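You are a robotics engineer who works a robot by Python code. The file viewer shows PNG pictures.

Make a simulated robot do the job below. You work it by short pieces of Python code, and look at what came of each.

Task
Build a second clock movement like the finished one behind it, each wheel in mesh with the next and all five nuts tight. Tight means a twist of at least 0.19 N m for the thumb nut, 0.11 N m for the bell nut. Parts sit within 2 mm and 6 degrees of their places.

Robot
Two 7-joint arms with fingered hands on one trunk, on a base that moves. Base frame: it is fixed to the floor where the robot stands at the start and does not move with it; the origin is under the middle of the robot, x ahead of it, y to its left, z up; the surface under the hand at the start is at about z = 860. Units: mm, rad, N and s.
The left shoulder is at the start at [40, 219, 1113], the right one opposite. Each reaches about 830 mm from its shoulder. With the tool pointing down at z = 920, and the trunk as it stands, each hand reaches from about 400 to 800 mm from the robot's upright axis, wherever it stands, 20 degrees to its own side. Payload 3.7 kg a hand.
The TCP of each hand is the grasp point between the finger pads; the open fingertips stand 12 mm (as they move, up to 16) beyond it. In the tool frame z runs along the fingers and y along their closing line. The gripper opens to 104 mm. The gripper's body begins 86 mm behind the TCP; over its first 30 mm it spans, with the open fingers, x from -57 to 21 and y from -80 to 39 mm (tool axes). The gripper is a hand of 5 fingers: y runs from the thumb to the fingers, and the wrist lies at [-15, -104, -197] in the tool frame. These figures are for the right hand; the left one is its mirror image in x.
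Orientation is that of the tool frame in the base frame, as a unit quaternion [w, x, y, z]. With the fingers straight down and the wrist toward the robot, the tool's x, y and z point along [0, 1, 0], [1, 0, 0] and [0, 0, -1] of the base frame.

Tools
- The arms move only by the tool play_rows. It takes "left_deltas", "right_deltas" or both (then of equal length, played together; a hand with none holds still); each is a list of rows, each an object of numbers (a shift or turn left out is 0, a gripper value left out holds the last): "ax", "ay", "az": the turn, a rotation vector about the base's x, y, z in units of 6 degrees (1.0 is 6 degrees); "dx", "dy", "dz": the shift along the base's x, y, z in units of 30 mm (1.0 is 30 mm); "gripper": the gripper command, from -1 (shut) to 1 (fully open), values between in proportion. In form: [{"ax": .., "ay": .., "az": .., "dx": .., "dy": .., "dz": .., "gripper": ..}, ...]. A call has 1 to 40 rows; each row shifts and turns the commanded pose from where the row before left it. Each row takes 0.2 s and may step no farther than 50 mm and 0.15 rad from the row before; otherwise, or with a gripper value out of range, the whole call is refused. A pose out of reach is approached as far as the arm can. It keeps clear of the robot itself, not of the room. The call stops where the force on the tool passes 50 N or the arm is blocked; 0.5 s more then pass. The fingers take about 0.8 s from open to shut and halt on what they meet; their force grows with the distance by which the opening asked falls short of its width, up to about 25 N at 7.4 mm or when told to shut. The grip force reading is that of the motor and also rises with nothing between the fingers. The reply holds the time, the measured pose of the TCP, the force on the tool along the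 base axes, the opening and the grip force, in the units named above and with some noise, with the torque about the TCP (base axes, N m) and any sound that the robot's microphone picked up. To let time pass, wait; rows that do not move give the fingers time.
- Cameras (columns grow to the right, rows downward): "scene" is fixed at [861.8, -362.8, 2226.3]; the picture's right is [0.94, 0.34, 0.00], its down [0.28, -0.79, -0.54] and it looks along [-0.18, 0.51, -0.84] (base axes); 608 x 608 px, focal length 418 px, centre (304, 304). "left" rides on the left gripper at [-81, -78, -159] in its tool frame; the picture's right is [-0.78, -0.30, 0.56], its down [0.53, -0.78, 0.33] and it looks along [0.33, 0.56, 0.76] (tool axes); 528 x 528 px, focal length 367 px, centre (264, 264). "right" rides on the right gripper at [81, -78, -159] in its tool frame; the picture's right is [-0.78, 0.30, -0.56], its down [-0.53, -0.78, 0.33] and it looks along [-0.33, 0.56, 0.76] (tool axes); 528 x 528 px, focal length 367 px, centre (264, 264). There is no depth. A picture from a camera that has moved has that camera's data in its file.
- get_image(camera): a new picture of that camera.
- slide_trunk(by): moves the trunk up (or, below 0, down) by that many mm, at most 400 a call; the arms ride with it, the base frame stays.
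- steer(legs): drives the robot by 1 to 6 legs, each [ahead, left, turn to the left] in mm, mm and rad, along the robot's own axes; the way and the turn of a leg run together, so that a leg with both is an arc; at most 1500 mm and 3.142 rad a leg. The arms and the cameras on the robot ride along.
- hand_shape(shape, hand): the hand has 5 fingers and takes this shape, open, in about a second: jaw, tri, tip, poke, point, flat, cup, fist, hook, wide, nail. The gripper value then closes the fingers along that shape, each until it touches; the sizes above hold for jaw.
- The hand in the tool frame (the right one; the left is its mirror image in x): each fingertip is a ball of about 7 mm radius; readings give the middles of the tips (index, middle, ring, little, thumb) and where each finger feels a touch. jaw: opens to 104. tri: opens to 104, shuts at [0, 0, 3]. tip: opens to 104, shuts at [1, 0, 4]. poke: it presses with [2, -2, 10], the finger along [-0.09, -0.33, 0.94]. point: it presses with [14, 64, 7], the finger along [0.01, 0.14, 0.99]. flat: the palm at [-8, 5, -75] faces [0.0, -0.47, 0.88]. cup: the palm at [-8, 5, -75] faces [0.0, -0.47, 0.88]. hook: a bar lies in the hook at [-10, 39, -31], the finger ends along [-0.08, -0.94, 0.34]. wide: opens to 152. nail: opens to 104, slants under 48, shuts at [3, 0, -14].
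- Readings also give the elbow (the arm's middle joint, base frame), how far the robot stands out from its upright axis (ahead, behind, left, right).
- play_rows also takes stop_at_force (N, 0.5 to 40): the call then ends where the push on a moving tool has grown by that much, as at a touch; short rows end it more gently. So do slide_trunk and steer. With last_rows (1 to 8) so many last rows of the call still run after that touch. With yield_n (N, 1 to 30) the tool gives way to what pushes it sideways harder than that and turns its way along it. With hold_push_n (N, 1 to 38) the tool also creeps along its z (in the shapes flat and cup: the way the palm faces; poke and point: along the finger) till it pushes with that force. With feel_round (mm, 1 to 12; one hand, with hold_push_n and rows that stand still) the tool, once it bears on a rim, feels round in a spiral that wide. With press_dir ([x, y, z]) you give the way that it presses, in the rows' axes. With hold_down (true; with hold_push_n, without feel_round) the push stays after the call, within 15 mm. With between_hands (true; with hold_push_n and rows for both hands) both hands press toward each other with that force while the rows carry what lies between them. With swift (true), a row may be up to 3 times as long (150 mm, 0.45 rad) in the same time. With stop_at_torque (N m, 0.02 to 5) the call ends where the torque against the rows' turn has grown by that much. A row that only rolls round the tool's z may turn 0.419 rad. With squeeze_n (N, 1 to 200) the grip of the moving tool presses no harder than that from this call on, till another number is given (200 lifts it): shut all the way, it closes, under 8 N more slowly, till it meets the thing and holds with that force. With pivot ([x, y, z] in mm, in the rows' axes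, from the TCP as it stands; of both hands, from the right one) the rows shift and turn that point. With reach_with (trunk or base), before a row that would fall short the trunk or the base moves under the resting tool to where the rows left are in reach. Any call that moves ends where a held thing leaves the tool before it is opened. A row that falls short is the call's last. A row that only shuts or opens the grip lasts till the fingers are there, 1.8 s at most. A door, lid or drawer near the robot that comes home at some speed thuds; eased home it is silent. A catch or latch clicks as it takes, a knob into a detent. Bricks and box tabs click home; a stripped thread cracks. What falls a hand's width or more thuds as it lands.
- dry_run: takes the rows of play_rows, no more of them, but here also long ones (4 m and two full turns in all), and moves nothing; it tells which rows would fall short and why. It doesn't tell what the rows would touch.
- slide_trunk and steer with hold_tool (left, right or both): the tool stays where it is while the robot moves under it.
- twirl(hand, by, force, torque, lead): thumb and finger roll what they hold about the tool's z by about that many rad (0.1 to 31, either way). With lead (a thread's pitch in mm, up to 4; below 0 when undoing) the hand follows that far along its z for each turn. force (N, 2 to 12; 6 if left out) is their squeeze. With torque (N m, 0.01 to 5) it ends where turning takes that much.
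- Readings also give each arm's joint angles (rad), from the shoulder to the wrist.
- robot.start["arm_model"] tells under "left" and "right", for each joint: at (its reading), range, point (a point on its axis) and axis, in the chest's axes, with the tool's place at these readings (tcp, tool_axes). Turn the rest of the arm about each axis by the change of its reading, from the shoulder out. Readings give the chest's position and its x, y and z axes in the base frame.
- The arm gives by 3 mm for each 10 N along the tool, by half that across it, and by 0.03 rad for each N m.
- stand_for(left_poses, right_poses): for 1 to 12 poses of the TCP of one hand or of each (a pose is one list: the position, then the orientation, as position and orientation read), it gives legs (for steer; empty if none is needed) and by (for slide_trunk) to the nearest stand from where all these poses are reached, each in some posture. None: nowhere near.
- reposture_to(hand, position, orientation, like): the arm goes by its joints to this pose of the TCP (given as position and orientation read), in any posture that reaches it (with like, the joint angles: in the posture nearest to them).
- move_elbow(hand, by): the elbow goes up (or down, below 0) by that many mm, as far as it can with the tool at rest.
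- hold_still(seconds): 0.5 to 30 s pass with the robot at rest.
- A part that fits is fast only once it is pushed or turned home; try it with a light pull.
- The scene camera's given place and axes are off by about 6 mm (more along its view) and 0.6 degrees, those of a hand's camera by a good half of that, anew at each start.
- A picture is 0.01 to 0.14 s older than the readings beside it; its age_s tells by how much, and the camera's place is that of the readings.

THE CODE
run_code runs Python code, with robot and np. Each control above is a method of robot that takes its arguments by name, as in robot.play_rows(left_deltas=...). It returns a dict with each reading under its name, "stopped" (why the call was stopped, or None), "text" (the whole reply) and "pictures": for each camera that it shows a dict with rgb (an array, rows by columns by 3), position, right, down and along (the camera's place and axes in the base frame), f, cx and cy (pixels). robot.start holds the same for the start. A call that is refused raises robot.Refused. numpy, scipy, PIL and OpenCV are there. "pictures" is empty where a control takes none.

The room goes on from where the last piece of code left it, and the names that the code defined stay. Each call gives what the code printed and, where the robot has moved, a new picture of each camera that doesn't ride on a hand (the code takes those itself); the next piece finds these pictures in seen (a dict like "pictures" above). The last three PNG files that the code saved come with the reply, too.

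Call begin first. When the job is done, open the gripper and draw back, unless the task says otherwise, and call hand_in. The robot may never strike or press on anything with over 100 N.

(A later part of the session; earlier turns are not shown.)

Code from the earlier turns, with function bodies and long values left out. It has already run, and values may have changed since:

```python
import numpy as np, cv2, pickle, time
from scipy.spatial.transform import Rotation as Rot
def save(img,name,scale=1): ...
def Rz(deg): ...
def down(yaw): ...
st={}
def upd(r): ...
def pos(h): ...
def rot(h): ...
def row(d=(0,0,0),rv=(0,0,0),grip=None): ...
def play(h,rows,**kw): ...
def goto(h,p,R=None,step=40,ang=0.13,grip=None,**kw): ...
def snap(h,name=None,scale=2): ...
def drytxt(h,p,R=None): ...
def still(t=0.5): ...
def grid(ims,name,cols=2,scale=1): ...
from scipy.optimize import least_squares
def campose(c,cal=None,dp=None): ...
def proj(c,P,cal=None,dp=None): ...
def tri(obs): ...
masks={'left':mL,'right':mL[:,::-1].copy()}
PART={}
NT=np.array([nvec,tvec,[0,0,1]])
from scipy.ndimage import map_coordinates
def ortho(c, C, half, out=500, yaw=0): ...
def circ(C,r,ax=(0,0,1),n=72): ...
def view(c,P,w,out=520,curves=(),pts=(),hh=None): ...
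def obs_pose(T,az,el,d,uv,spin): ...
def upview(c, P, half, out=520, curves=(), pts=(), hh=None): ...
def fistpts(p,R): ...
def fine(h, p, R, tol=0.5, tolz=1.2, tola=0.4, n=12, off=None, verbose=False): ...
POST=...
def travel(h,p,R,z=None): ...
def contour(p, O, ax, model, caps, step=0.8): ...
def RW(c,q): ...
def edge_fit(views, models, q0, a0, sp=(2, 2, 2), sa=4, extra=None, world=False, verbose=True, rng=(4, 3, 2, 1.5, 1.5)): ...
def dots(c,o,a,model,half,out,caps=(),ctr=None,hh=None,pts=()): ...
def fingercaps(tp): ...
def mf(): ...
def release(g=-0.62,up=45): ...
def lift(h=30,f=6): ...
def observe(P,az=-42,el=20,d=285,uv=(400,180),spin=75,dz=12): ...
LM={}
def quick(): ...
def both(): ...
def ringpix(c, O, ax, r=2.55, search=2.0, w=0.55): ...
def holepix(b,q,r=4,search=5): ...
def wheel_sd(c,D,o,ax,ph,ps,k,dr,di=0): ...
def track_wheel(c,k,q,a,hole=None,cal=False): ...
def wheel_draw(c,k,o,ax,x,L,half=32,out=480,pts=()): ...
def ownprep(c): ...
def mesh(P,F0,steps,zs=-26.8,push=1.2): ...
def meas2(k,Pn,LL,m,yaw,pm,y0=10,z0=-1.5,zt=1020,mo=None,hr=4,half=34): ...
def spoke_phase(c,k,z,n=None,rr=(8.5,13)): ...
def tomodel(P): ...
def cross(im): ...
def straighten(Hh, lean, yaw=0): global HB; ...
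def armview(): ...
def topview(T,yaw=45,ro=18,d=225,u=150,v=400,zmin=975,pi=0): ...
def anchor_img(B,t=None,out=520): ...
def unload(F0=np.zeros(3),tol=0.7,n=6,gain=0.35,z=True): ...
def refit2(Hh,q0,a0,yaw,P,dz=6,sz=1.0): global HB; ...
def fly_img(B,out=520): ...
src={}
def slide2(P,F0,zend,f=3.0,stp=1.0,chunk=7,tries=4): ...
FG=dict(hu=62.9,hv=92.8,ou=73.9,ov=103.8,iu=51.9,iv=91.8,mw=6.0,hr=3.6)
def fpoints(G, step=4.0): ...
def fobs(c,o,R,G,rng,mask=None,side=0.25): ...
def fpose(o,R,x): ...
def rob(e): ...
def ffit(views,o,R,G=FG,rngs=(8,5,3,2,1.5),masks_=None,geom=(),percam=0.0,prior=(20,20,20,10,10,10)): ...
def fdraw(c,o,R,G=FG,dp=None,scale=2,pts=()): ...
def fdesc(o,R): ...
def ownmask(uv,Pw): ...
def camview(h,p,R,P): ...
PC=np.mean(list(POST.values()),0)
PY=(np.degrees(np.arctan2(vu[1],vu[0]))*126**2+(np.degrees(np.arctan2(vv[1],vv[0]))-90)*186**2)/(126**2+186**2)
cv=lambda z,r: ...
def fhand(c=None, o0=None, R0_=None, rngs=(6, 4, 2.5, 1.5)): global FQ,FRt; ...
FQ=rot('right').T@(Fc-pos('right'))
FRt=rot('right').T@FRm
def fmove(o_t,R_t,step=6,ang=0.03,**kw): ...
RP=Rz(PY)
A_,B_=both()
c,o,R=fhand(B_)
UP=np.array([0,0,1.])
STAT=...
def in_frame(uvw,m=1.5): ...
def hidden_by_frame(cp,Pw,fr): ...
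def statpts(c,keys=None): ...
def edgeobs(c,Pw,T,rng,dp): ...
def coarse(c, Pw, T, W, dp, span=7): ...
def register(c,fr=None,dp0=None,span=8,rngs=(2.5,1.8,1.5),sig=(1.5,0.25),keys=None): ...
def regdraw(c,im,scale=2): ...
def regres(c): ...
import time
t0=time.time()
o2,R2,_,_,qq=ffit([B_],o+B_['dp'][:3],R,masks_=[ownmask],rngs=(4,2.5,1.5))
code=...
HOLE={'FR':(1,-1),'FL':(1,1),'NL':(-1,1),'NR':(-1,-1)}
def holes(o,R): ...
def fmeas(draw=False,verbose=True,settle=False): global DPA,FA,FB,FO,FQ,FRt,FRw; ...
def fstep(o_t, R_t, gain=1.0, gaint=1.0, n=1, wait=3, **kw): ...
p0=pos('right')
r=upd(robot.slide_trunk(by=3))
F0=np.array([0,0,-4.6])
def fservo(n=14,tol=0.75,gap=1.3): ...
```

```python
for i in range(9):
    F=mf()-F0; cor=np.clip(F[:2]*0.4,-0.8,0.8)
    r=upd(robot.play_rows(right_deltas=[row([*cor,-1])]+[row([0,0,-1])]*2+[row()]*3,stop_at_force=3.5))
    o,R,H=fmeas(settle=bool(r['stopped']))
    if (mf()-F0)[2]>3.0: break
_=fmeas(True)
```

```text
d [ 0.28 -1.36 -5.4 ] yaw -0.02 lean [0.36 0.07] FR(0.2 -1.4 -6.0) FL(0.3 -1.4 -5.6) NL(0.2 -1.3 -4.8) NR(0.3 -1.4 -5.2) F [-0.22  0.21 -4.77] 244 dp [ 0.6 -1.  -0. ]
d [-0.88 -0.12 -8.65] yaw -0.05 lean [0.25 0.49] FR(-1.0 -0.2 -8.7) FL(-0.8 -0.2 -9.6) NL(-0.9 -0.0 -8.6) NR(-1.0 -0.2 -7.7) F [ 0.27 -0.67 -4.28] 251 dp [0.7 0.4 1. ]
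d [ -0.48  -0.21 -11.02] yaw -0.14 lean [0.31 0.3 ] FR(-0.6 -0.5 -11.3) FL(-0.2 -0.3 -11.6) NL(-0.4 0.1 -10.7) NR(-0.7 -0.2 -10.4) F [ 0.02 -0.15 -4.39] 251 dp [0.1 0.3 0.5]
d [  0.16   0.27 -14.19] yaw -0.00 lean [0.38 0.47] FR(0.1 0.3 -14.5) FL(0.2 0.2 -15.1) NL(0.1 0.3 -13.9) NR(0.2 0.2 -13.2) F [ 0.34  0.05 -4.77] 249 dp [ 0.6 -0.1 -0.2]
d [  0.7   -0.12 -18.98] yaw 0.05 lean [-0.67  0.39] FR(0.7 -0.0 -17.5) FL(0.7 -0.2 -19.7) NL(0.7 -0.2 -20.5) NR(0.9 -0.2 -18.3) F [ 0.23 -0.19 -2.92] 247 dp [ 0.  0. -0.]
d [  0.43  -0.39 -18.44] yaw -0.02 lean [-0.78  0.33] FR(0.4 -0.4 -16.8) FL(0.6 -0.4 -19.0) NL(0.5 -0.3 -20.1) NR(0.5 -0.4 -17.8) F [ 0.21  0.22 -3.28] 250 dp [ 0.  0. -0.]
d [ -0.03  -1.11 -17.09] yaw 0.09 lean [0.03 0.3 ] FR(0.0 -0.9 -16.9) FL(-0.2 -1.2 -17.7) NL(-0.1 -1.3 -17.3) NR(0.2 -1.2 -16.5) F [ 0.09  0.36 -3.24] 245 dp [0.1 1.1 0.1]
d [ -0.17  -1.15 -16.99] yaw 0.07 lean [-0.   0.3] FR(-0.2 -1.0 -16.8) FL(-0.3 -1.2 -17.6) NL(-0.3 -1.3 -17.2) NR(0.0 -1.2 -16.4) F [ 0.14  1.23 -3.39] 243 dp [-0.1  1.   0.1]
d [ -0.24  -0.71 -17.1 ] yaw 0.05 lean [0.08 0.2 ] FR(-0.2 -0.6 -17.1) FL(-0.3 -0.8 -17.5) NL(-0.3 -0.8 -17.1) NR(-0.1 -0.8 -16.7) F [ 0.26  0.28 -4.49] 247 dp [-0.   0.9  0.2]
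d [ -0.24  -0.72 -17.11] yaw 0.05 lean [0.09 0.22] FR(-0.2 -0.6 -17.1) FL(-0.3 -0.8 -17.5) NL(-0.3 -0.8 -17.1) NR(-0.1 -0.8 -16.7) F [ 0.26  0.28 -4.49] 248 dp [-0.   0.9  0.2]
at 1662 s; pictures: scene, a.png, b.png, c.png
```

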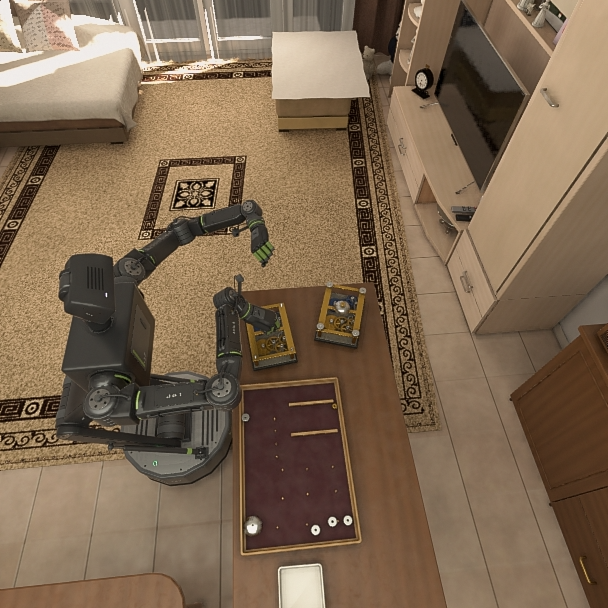

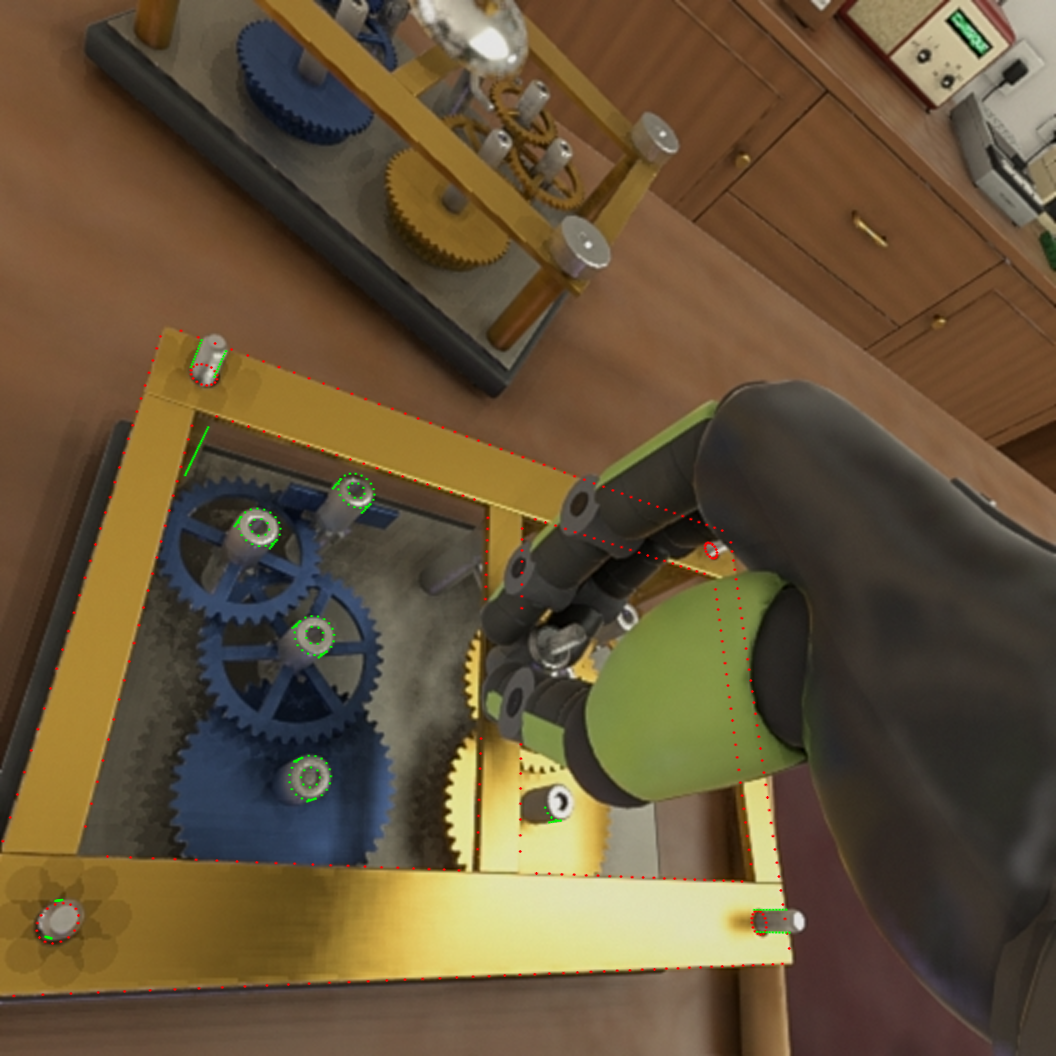

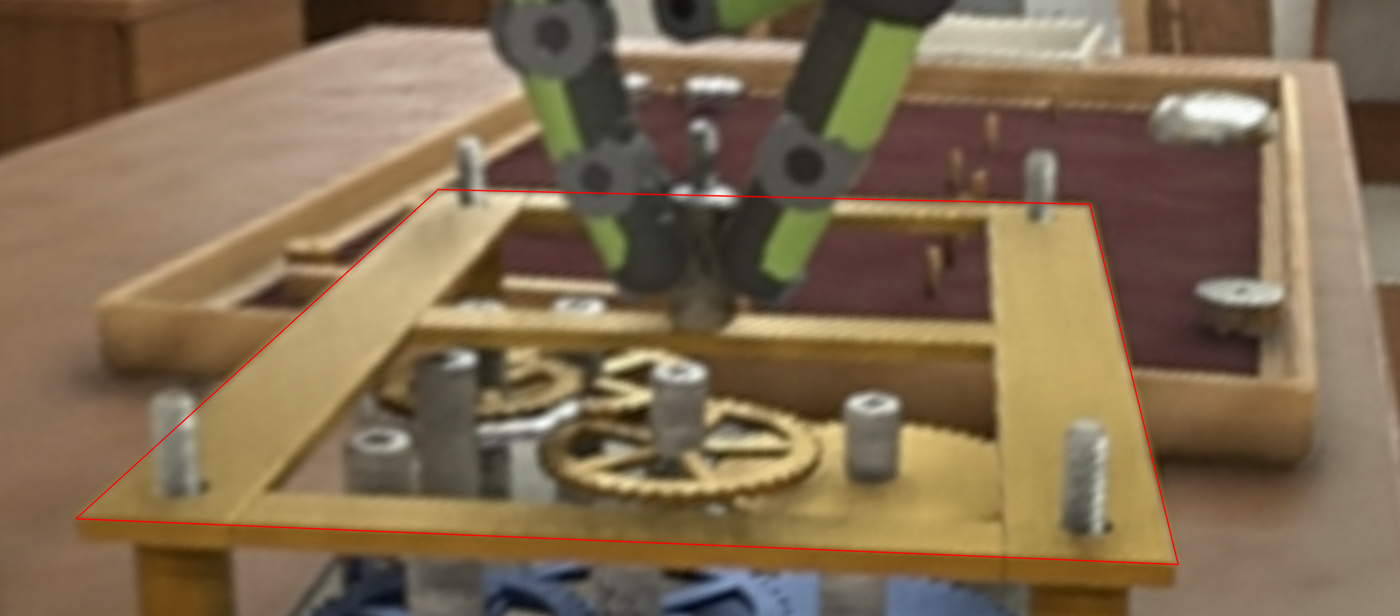

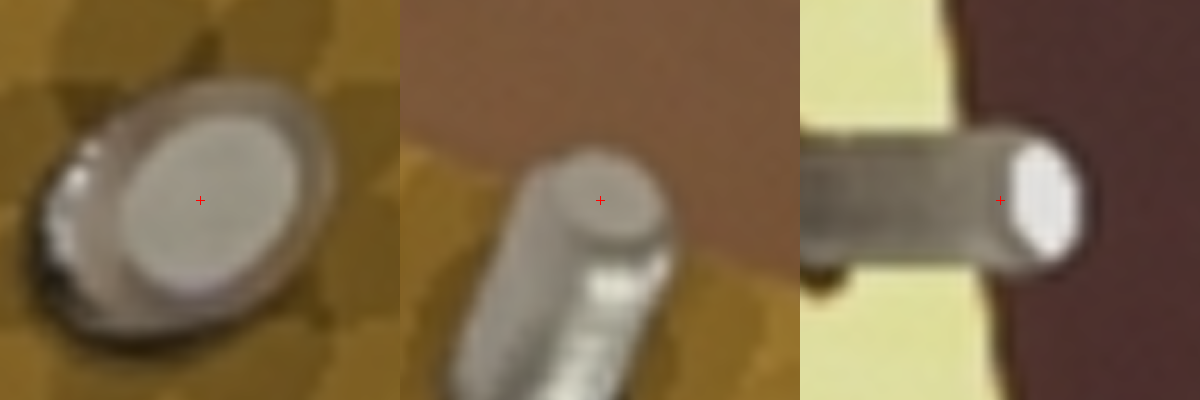

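```python
for i in range(4):
    play('right',[row([0,0.15,-0.7]),row(),row(),row()]); print(mf())
    if mf()[2]>-1.8: break
release(g=-0.55,up=60)
A_,B_=both(); 
register(B_,(PC+[0,0,-14],RP)); register(A_,(PC+[0,0,-14],RP),span=6)
o,R,_,_,qq=ffit([B_,A_],PC+[0,0,-14],RP,masks_=[ownmask,None],rngs=(3,2,1.5),prior=(2,2,2,1,1,1)); print(o-PC,fdesc(o,R),qq)
save(regdraw(B_,fdraw(B_,o,R)),'a.png'); save(upview(A_,PC+[0,0,-10],125,1400,hh=55),'b.png')
```

```text
[ 0.35 -0.15 -3.03]
[ 0.85 -0.68 -0.35]
[ -0.54  -0.5  -12.99] o [519.2  282.15 939.01] yaw 32.42 lean(x,y) [0.12 0.19] [(271, 0.48), (375, 0.25)]
at 1669 s; pictures: scene, a.png, b.png
```

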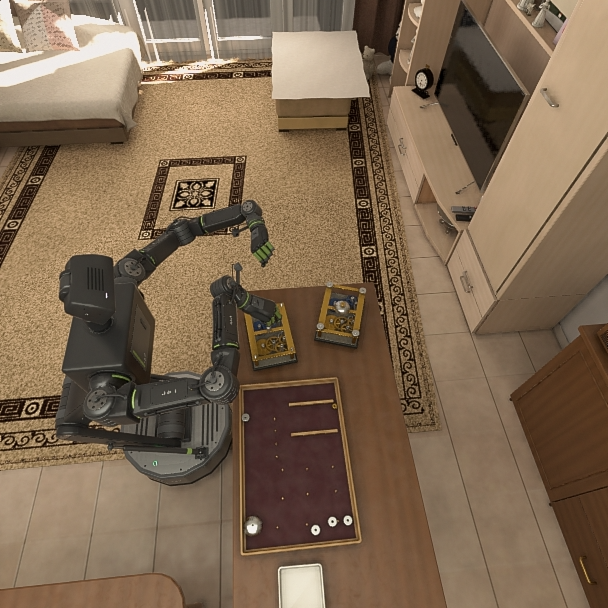

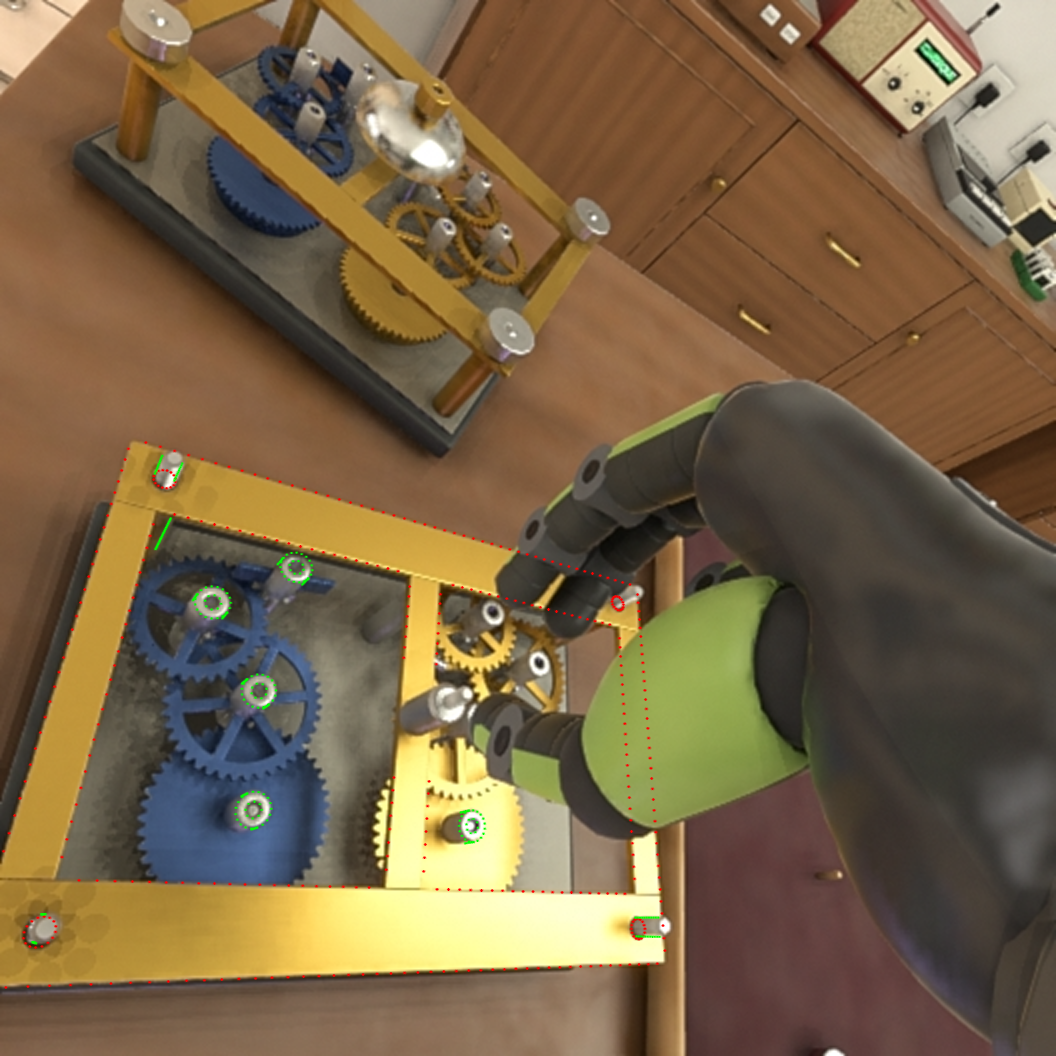

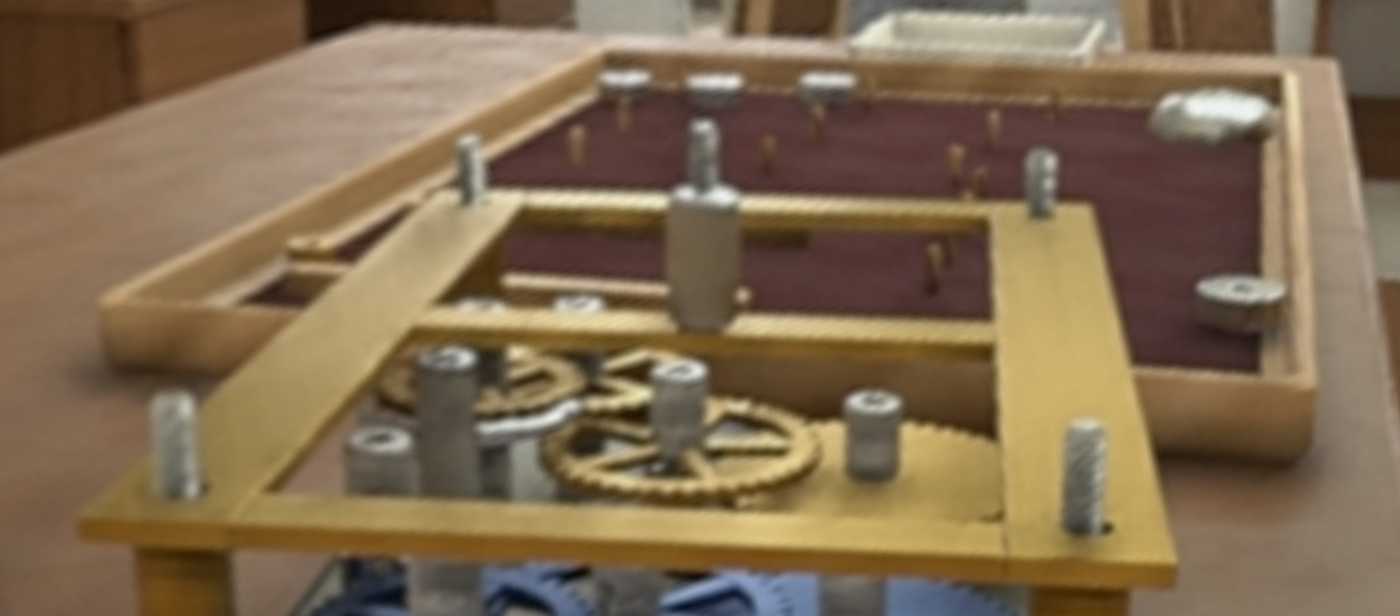

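```python
goto('right',pos('right')+[0,0,30],step=15)
p,R,C=obs_pose(PC+[0,0,-17],-50,1.0,370,(395,200),75); fp=fistpts(p,R); print(NT@p,fp[:,2].min(),(fp@NT.T).min(0),(fp@NT.T).max(0),drytxt('left',p,R)[:80])
assert drytxt('left',p,R).startswith('every') and fp[:,2].min()>900
goto('left',p,R,step=20,ang=0.08); A_,B_=both(); register(A_,None,span=6,keys=list(POST))
save(upview(A_,PC+[0,0,-25],125,1400,hh=55),'b.png')
grid([upview(A_,POST[k]-[0,0,14],18,350,pts=[POST[k],POST[k]-[0,0,13],POST[k]-[0,0,18]]) for k in POST],'c.png',4)
```

```text
[616.54 246.73 979.5 ] 932.9423660185196 [494.75 221.42 932.94] [ 670.94  393.85 1096.08] every row is in reach
at 1672 s; pictures: scene, b.png, c.png
```

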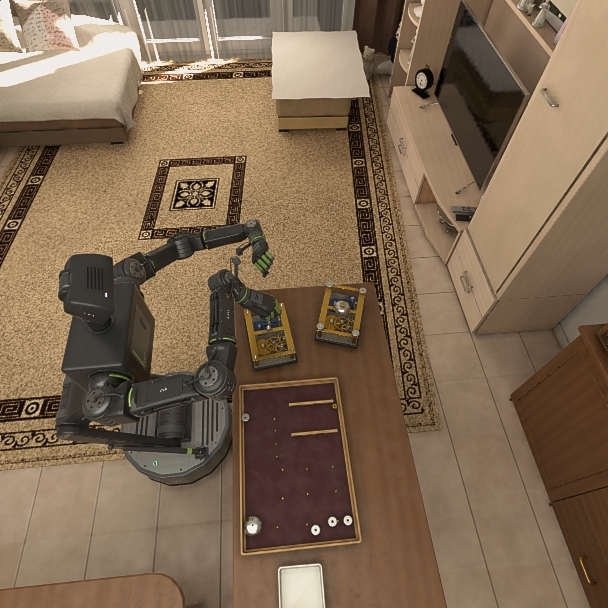

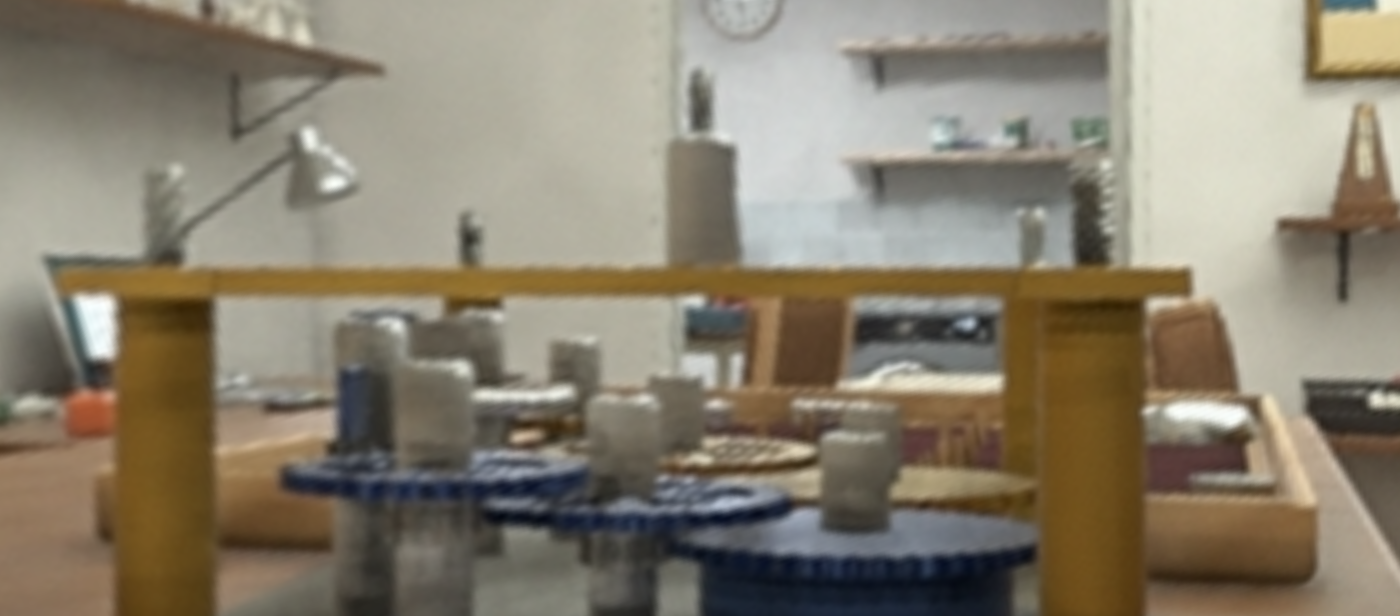

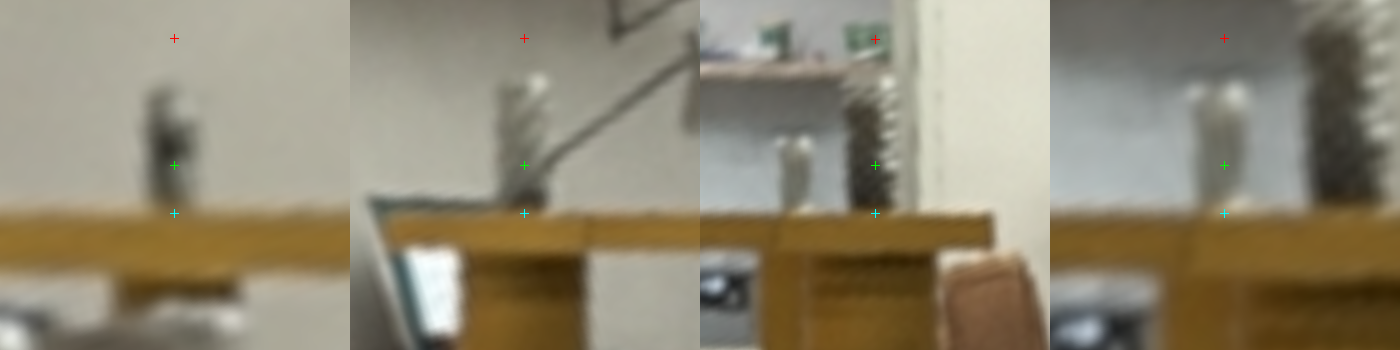

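```python
p,R,C=obs_pose(PC,-50,14,400,(395,200),75); goto('left',p,R,step=20,ang=0.08)
N4=np.array([555,-5,876.5])
travel('right',N4+[20,0,130],down(50),z=1035)
a_,n1=topview(N4,yaw=70,ro=5,d=215,u=170,v=330,zmin=930)
a_,n2=topview(N4,yaw=25,ro=0,d=215,u=170,v=330,zmin=930)
grid([view(n1,N4,70,700,pts=[N4]),view(n2,N4,70,700,pts=[N4])],'a.png')
```

```text
goto off [ 3.4 -1.6  0.2] 0.2886284110447635
goto off [1.75 3.59 1.3 ] 0.39126439394992296
at 1681 s; pictures: scene, a.png
```

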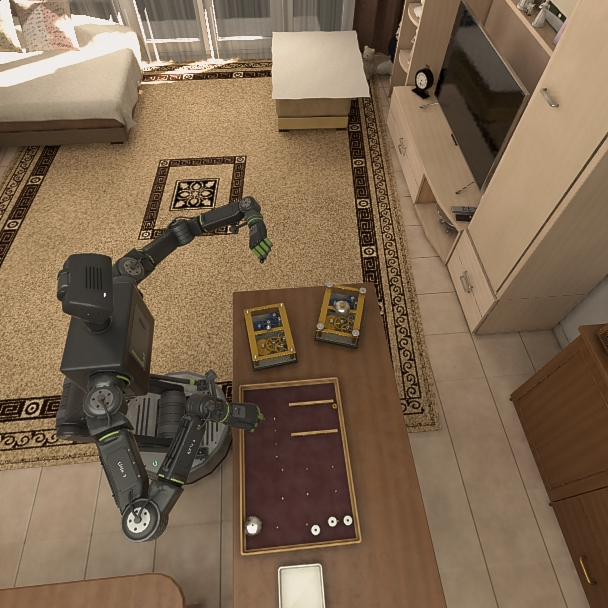

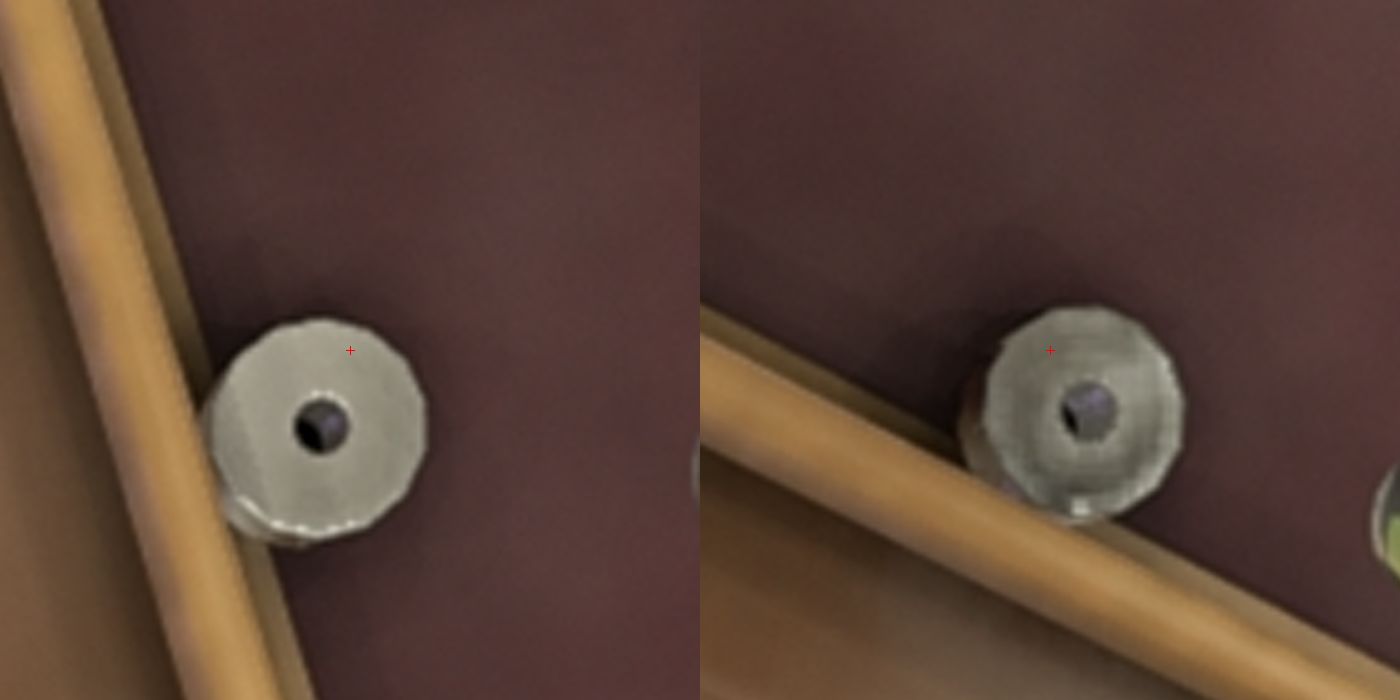

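```python
u1=proj(n1,N4)+(np.array([321,427])-350)/5; u2=proj(n2,N4)+(np.array([1087-700,410])-350)/5
P,res=tri([(n1,*u1),(n2,*u2)]); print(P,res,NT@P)
mN=[(11.8,0,10.5,'tlb'),(3.0,0,3,'th')]
q,a=edge_fit([n1,n2],[mN,mN],P,[0,0,1],world=True,sa=0.5); N4=q; PART['N4']=q; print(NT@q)
grid([ortho(n1,q,40,600,25),ortho(n2,q,40,600,25)],'a.png')
for y in (95,105,115,125): print(y,drytxt('right',q+[0,0,30],down(y))[:200])
print(drytxt('left',q+[0,0,30],down(-65))[:200])
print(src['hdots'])
```

```text
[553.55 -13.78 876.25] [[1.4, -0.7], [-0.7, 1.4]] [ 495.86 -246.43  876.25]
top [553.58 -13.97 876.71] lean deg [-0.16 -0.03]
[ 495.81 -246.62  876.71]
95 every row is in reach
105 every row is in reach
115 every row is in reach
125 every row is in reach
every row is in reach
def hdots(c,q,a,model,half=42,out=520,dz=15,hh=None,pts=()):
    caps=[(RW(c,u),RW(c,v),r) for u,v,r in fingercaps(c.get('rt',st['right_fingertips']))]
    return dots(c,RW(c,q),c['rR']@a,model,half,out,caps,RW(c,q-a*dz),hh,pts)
at 1681 s; pictures: scene, a.png
```

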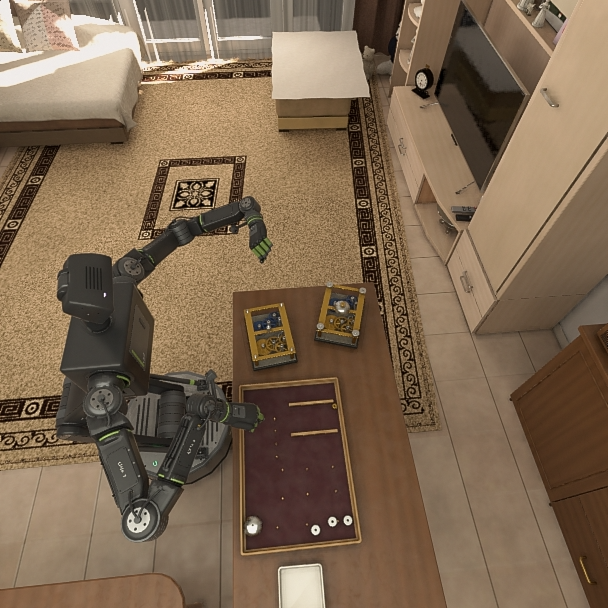

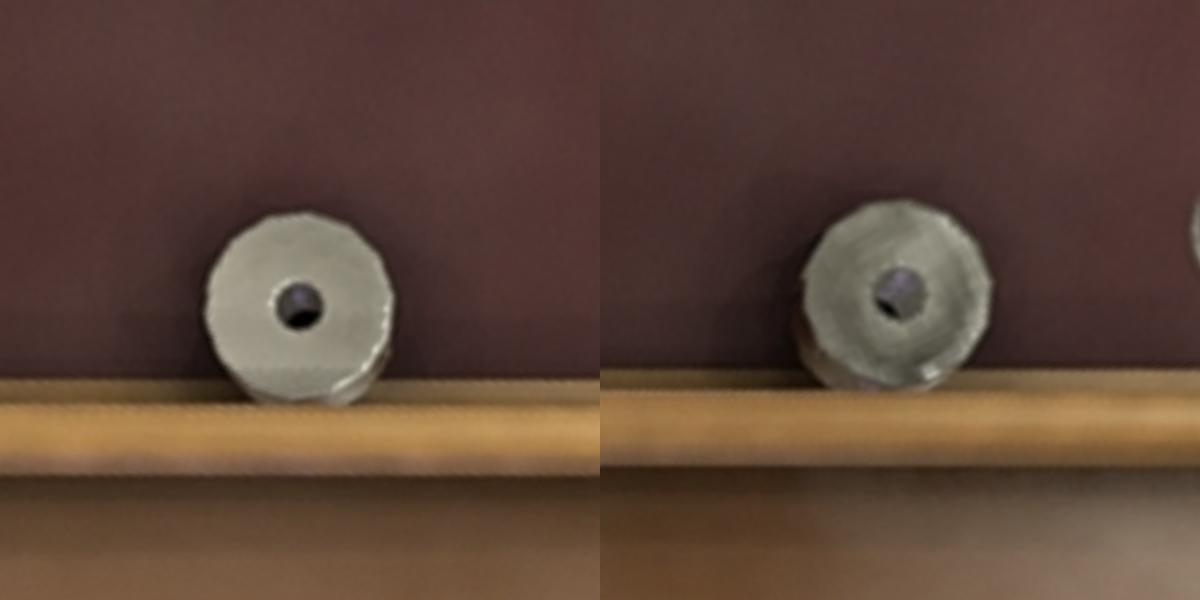

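```python
mN=[(12.1,0,10.5,'tlb'),(3.0,0,3,'th')]
Rg=down(106); goto('right',N4+[0,0,45],Rg,step=15,ang=0.1); play('right',[row(grip=-0.28)]); goto('right',N4+[0,0,24],Rg,step=8); fine('right',N4+[0,0,24],Rg,tol=0.8); still()
c=snap('right'); q,a=edge_fit([c],[mN],N4,[0,0,1],world=True,sa=0.3,sp=(3,3,0.2)); print(q-N4, st['right_fingertips'])
save(dots(c,q,a,mN,45,900,[],q,None,()),'a.png')
```

```text
top [553.26 -13.35 876.8 ] lean deg [-0.03 -0.07]
[-0.32  0.62  0.09] [[8.8, 25.3, 4.2], [-9.4, 26.0, 4.1], [-24.9, -6.3, -56.1], [-35.7, -9.3, -61.9], [0.3, -26.3, 2.7]]
at 1689 s; pictures: scene, a.png
```

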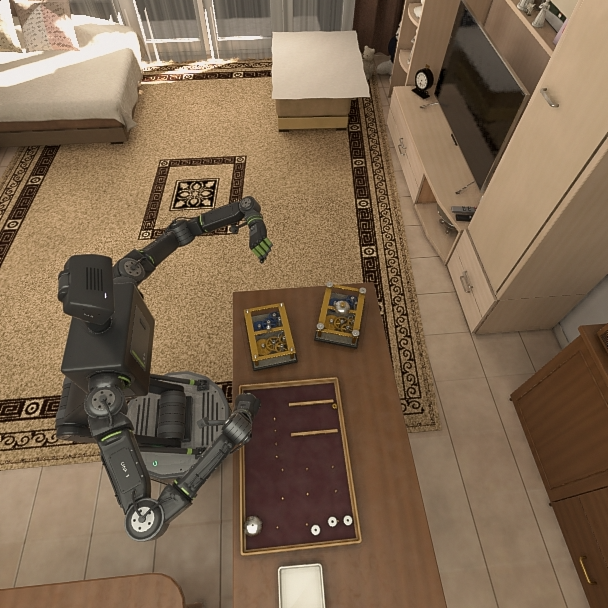

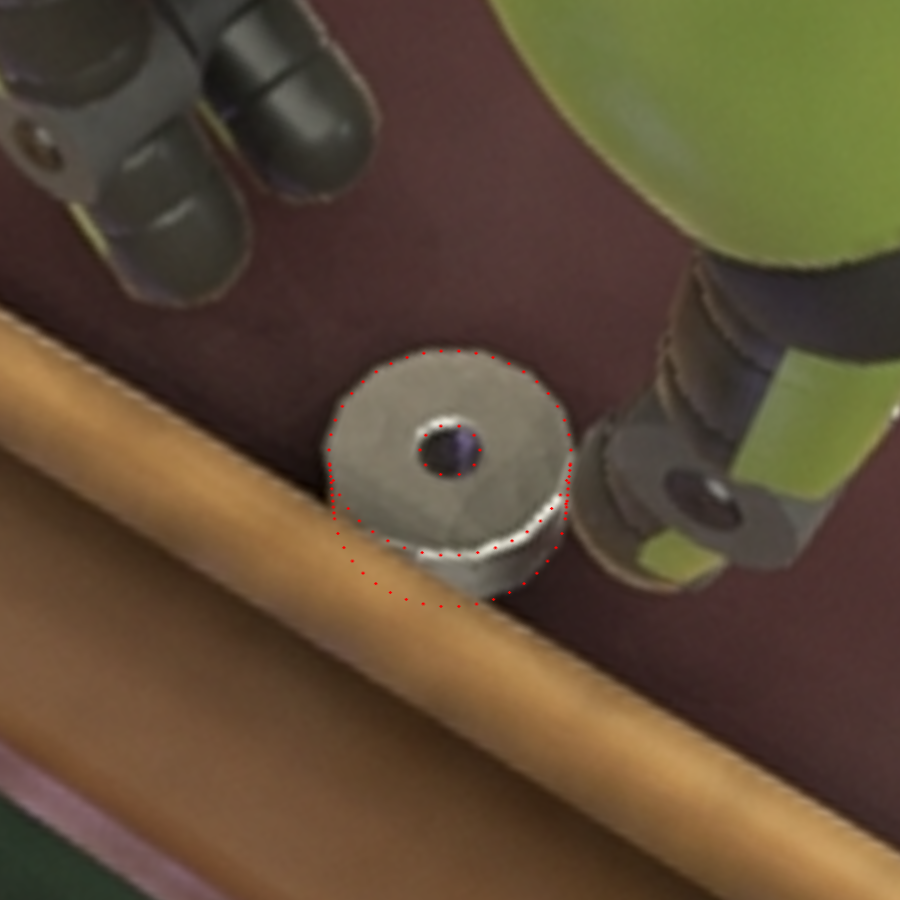

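```python
mN=[(12.35,0,10.0,'tlb'),(3.0,0,3,'th')]
def lowgrab(P,Rg,sq=7,off=(0,0.5,0),zstart=4.5,zmin=-3,back=0.6):
    pg=np.asarray(P,float)-Rg@np.array(off)
    r=goto('right',pg+[0,0,zstart+1],Rg,step=5,stop_at_force=3)
    if r['stopped']: raise RuntimeError('met something at %s %s'%(pos('right'),st['right_touch']))
    fine('right',pg+[0,0,zstart],Rg,tol=0.6); still(); Fz=mf()
    for i in range(14):
        e=(pg-pos('right'))[:2]
        play('right',[row([*(0.4*e),-0.8]),row(),row(),row()]); F=mf()-Fz
        print(pos('right')-pg,F,[t is not None for t in st['right_touch']])
        if F[2]>0.8 or pos('right')[2]<pg[2]+zmin: break
    c=snap('right')
    play('right',[row([0,0,back])]+[row(grip=-1),row(),row(),row()],squeeze_n=sq); print('gap',st['right_finger_gap'],'gf',st['right_finger_force'],st['right_touch'],st['right_fingertips'],pos('right')-pg,mf()-Fz)
    return c
c=lowgrab((N4+q)/2,Rg); c2=snap('right'); grid([view(c,N4,55,600),view(c2,N4,55,600)],'a.png')
```

```text
[ 0.14 -0.86  2.74] [ 0.12  0.08 -0.16] [True, True, False, False, True]
[ 0.34 -0.46  2.04] [-0.08 -0.05  0.01] [True, True, False, False, True]
[-1.16  0.54  0.34] [0.05 0.5  0.1 ] [True, True, False, False, True]
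[0.94 0.24 0.64] [0.28 0.34 0.27] [True, True, False, False, True]
[0.04 0.34 0.54] [ 0.35  0.12 -0.18] [True, False, False, False, False]
[0.04 0.64 0.04] [0.06 0.25 2.22] [False, True, False, False, True]
gap 17.4 gf 7.5 [[5.2, 8.1, 3.8], [-6.8, 10.7, 3.9], None, None, [1.4, -14.3, 4.9]] [[9.1, 14.3, 2.8], [-7.9, 15.0, 4.5], [-25.0, -7.8, -62.9], [-36.2, -7.5, -68.5], [-0.4, -19.1, 3.2]] [ 0.04 -0.76  1.24] [0.45 0.09 2.34]
at 1707 s; pictures: scene, a.png
```

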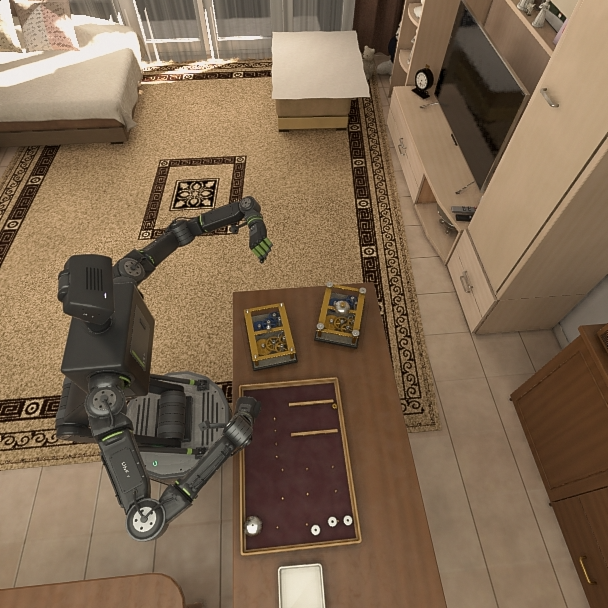

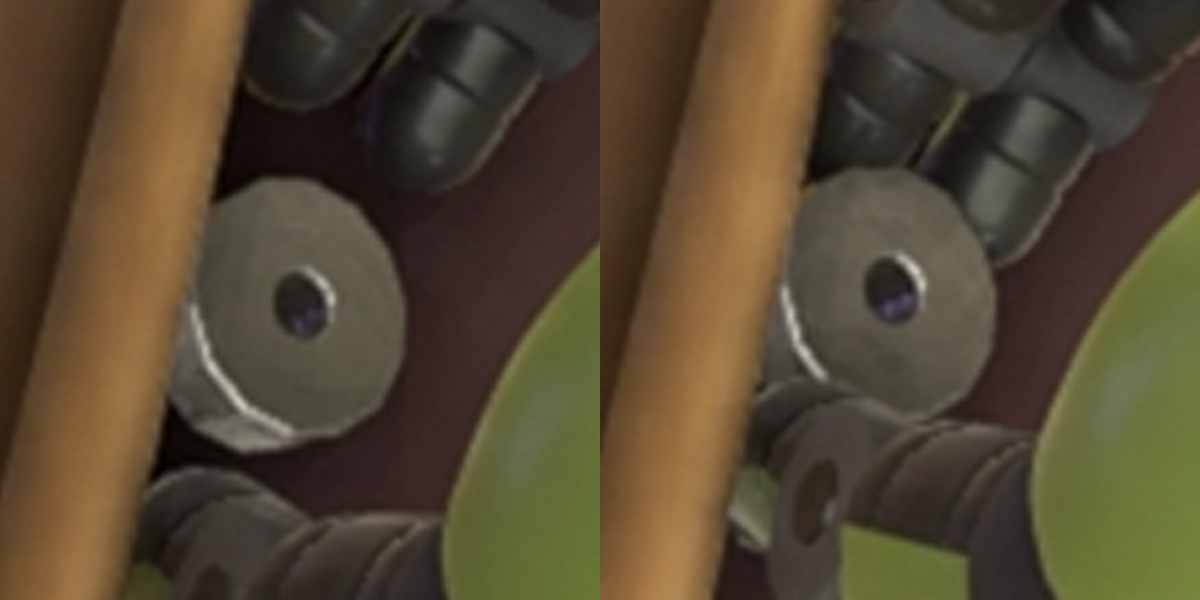

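```python
lift(30); c=snap('right'); i0=view(c,pos('right'),55,420)
Pn=POST['FR']; observe(Pn,az=-45,el=10,d=290,dz=8,spin=75)
play('right',[row([0,0,15])]*4)
LN=10.0; mNs=[(12.35,0,10.0,'tlbw')]
q,a=meas2('N',Pn,LN,mNs,95,Pn+[0,-3,45],y0=30,z0=1.0,zt=1035,mo=mN,hr=5,half=26); print(q,a); save(i0,'b.png')
```

```text
lifted [553.8 -15.2 906.3] [-0.47 -0.25 -0.61] [[5.8, 8.7, 3.6], [-6.7, 9.1, 4.3], None, None, [0.2, -12.3, 3.8]] gf 7.3
observer [ 709.   88. 1020.] minz 981 posts 56 axis 103 every row is in reach
goto off [-1.06 -2.8   1.92] 0.0224503805071914
goto off [3.01 0.06 1.  ] 0.6498643637643194
score 1.116 top [-0.29 -0.77 -0.4 ] lean [-1.96 -0.23]
score 1.112 top [-0.36 -0.69 -0.26] lean [-1.39  0.53]
[-0.29 -0.77 -0.4 ] [-0.03 -0.   -1.  ]
at 1723 s; pictures: scene, a.png, b.png
```

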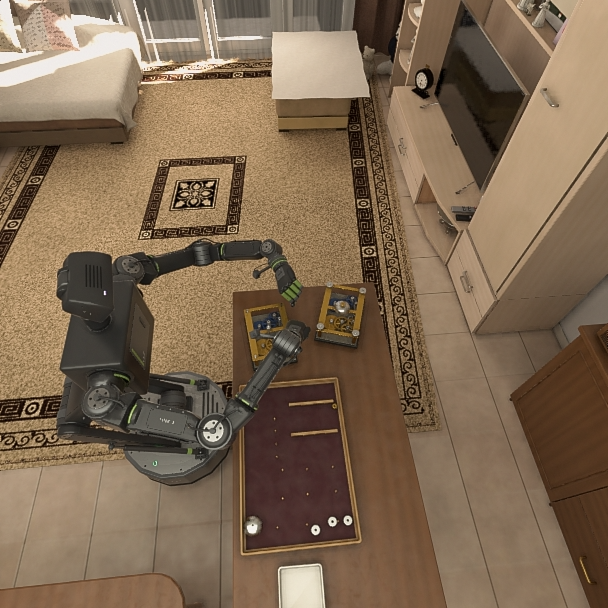

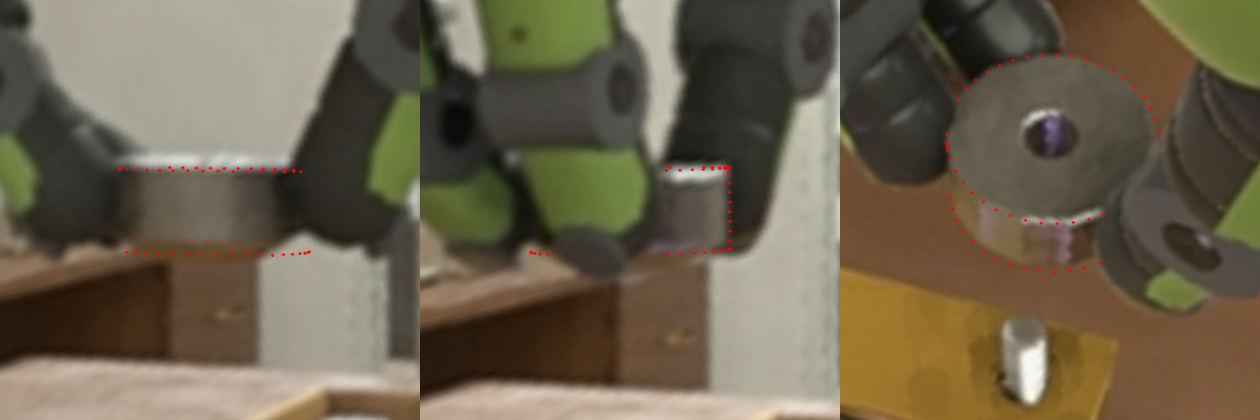

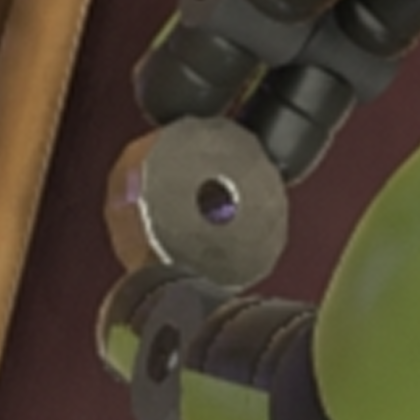

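```python
code=r'''
FP=[np.array([519.25,282.2,938.3]),Rz(32.40)]
PT={k:np.array([*P[:2],952.3]) for k,P in POST.items()}
EXTRA={}
def scene_pts(c,skip=()):
    cp,cR=campose(c); o,R=FP; P,N,T=fpoints(FG); k=np.ones(len(P),bool)
    for s in HOLE.values(): k&=np.hypot(P[:,0]-s[0]*FG['hu'],P[:,1]-s[1]*FG['hv'])>5
    P,N,T=P[k],N[k],T[k]; Pw=o+P@R.T; Nw=N@R.T; Tw=T@R.T; los=cp-Pw; face=(Nw*los).sum(1)/np.linalg.norm(los,axis=1)
    vis=face>0.08; Pl=[Pw,Pw[vis]-4*UP];Tl=[Tw,Tw[vis]];Wl=[np.where(vis,0.25,1.0),np.full(vis.sum(),0.25)];K=['fr']*(len(Pw)+vis.sum())
    objs={k:(P_,[(2.95,1.0,13,'lw')]) for k,P_ in PT.items() if k not in EXTRA}; objs.update(EXTRA)
    objs.update({'s'+k:(P_,[(6.85,21,68,'l')]) for k,P_ in PT.items()})
    for k,(O,m) in objs.items():
        if k in skip: continue
        L,t,w=contour(cp,O,UP,m,[],step=1.0 if k[0]!='s' else 3.0); kk=~hidden_by_frame(cp,O+L,FP) if k[0]=='s' else np.ones(len(L),bool)
        Pl.append(O+L[kk]);Tl.append(t[kk]);Wl.append(w[kk]*(0.4 if k[0]=='s' else 1));K+=[k]*kk.sum()
    return np.vstack(Pl),np.vstack(Tl),np.concatenate(Wl),np.array(K)
def hidden_caps(cp,Pw,caps):
    d=cp-Pw; D=np.linalg.norm(d,axis=1); d=d/D[:,None]; hid=np.zeros(len(Pw),bool)
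    for a,b,r in caps:
        for s in np.linspace(0,1,max(2,int(np.linalg.norm(b-a)/4)+1)):
            v=a+(b-a)*s-Pw; t=np.clip((v*d).sum(1),0,None); hid|=np.linalg.norm(v-t[:,None]*d,axis=1)<r
    return hid
def reg2(c,heldr=None,skip=(),span=7,rngs=(2.5,1.8,1.5),sig=(1.5,0.25),dp0=None):
    c.pop('dp',None); cp,cR=campose(c); Pw,T,W,K=scene_pts(c,skip); dp=np.zeros(6) if dp0 is None else np.array(dp0,float)
    caps=[(RW(c,u),RW(c,v),r+2.5) for u,v,r in fingercaps(c['rt'])]
    if heldr: caps.append((RW(c,heldr[0]),RW(c,heldr[1]),heldr[2]))
    base=~hidden_caps(cp,Pw,caps)&((Pw-cp)@cR[:,2]>30)
    def vis(dp):
        uv=proj(c,Pw,dp=dp); k=base&(uv>5).all(1)&(uv<523).all(1); u=np.clip(uv.astype(int),0,527)
        m=masks[c['hand']][u[:,1],u[:,0]]>0
        if c['hand']=='right': m|=uv[:,0]<285
        return k&m
    if span: k=vis(dp); dp=coarse(c,Pw[k],T[k],W[k],dp,span)
    for rg in rngs:
        k=vis(dp); uv,n,w=edgeobs(c,Pw[k],T[k],rg,dp); w=np.sqrt(w*W[k]); Pk=Pw[k]
        dp=least_squares(lambda x:np.concatenate([0.5*w*rob(((proj(c,Pk,dp=x)-uv)*n).sum(1)/0.6),x[:3]/sig[0],x[3:]/sig[1]]),dp).x
    c['dp']=dp; c['_reg']=(Pk,K[k],uv,n,w); return dp
def toreg(c,P):
    # a point fixed to this camera, from its nominal world place to the registered one
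    dp=c['dp']; cp=campose(c,dp=np.zeros(6))[0]; dR=Rot.from_rotvec(np.radians(dp[3:])).as_matrix()
    return cp+dp[:3]+dR@(P-cp),dR
def plain(c,scale=2): return cv2.resize(np.asarray(c['rgb']).astype(np.uint8),None,fx=scale,fy=scale,interpolation=cv2.INTER_CUBIC)
'''
open('/workdir/lib39.py','w').write(code); exec(code)
A_,B_=both(); hr_=(q-a*3,q-a*7,15)
print(reg2(B_,hr_),regres(B_)); print(reg2(A_,hr_),regres(A_))
save(regdraw(B_,plain(B_)),'a.png'); save(regdraw(A_,plain(A_,3),3)[:1100,700:],'b.png')
grid([upview(c,PT['FR']-[0,0,7],16,480,pts=[PT['FR'],PT['FR']-[0,0,14]],curves=[circ(PT['FR']-[0,0,0.7],2.95,UP),circ(PT['FR']-[0,0,14],2.95,UP)]) for c in(A_,B_)],'c.png')
```

```text
[ 0.12 -0.05  0.31  0.04  0.01  0.  ] {'fr': [-0.0, -0.04], 'FR': [-0.64, -0.72], 'FL': [0.06, -0.26], 'NL': [-0.01, 0.03], 'sFL': [0.36, 0.1]}
[ 0.35 -0.38 -0.21  0.15  0.1  -0.02] {'fr': [0.04, -0.08], 'FR': [0.07, -0.1], 'FL': [-0.84, 0.39]}
at 1724 s; pictures: scene, a.png, b.png, c.png
```

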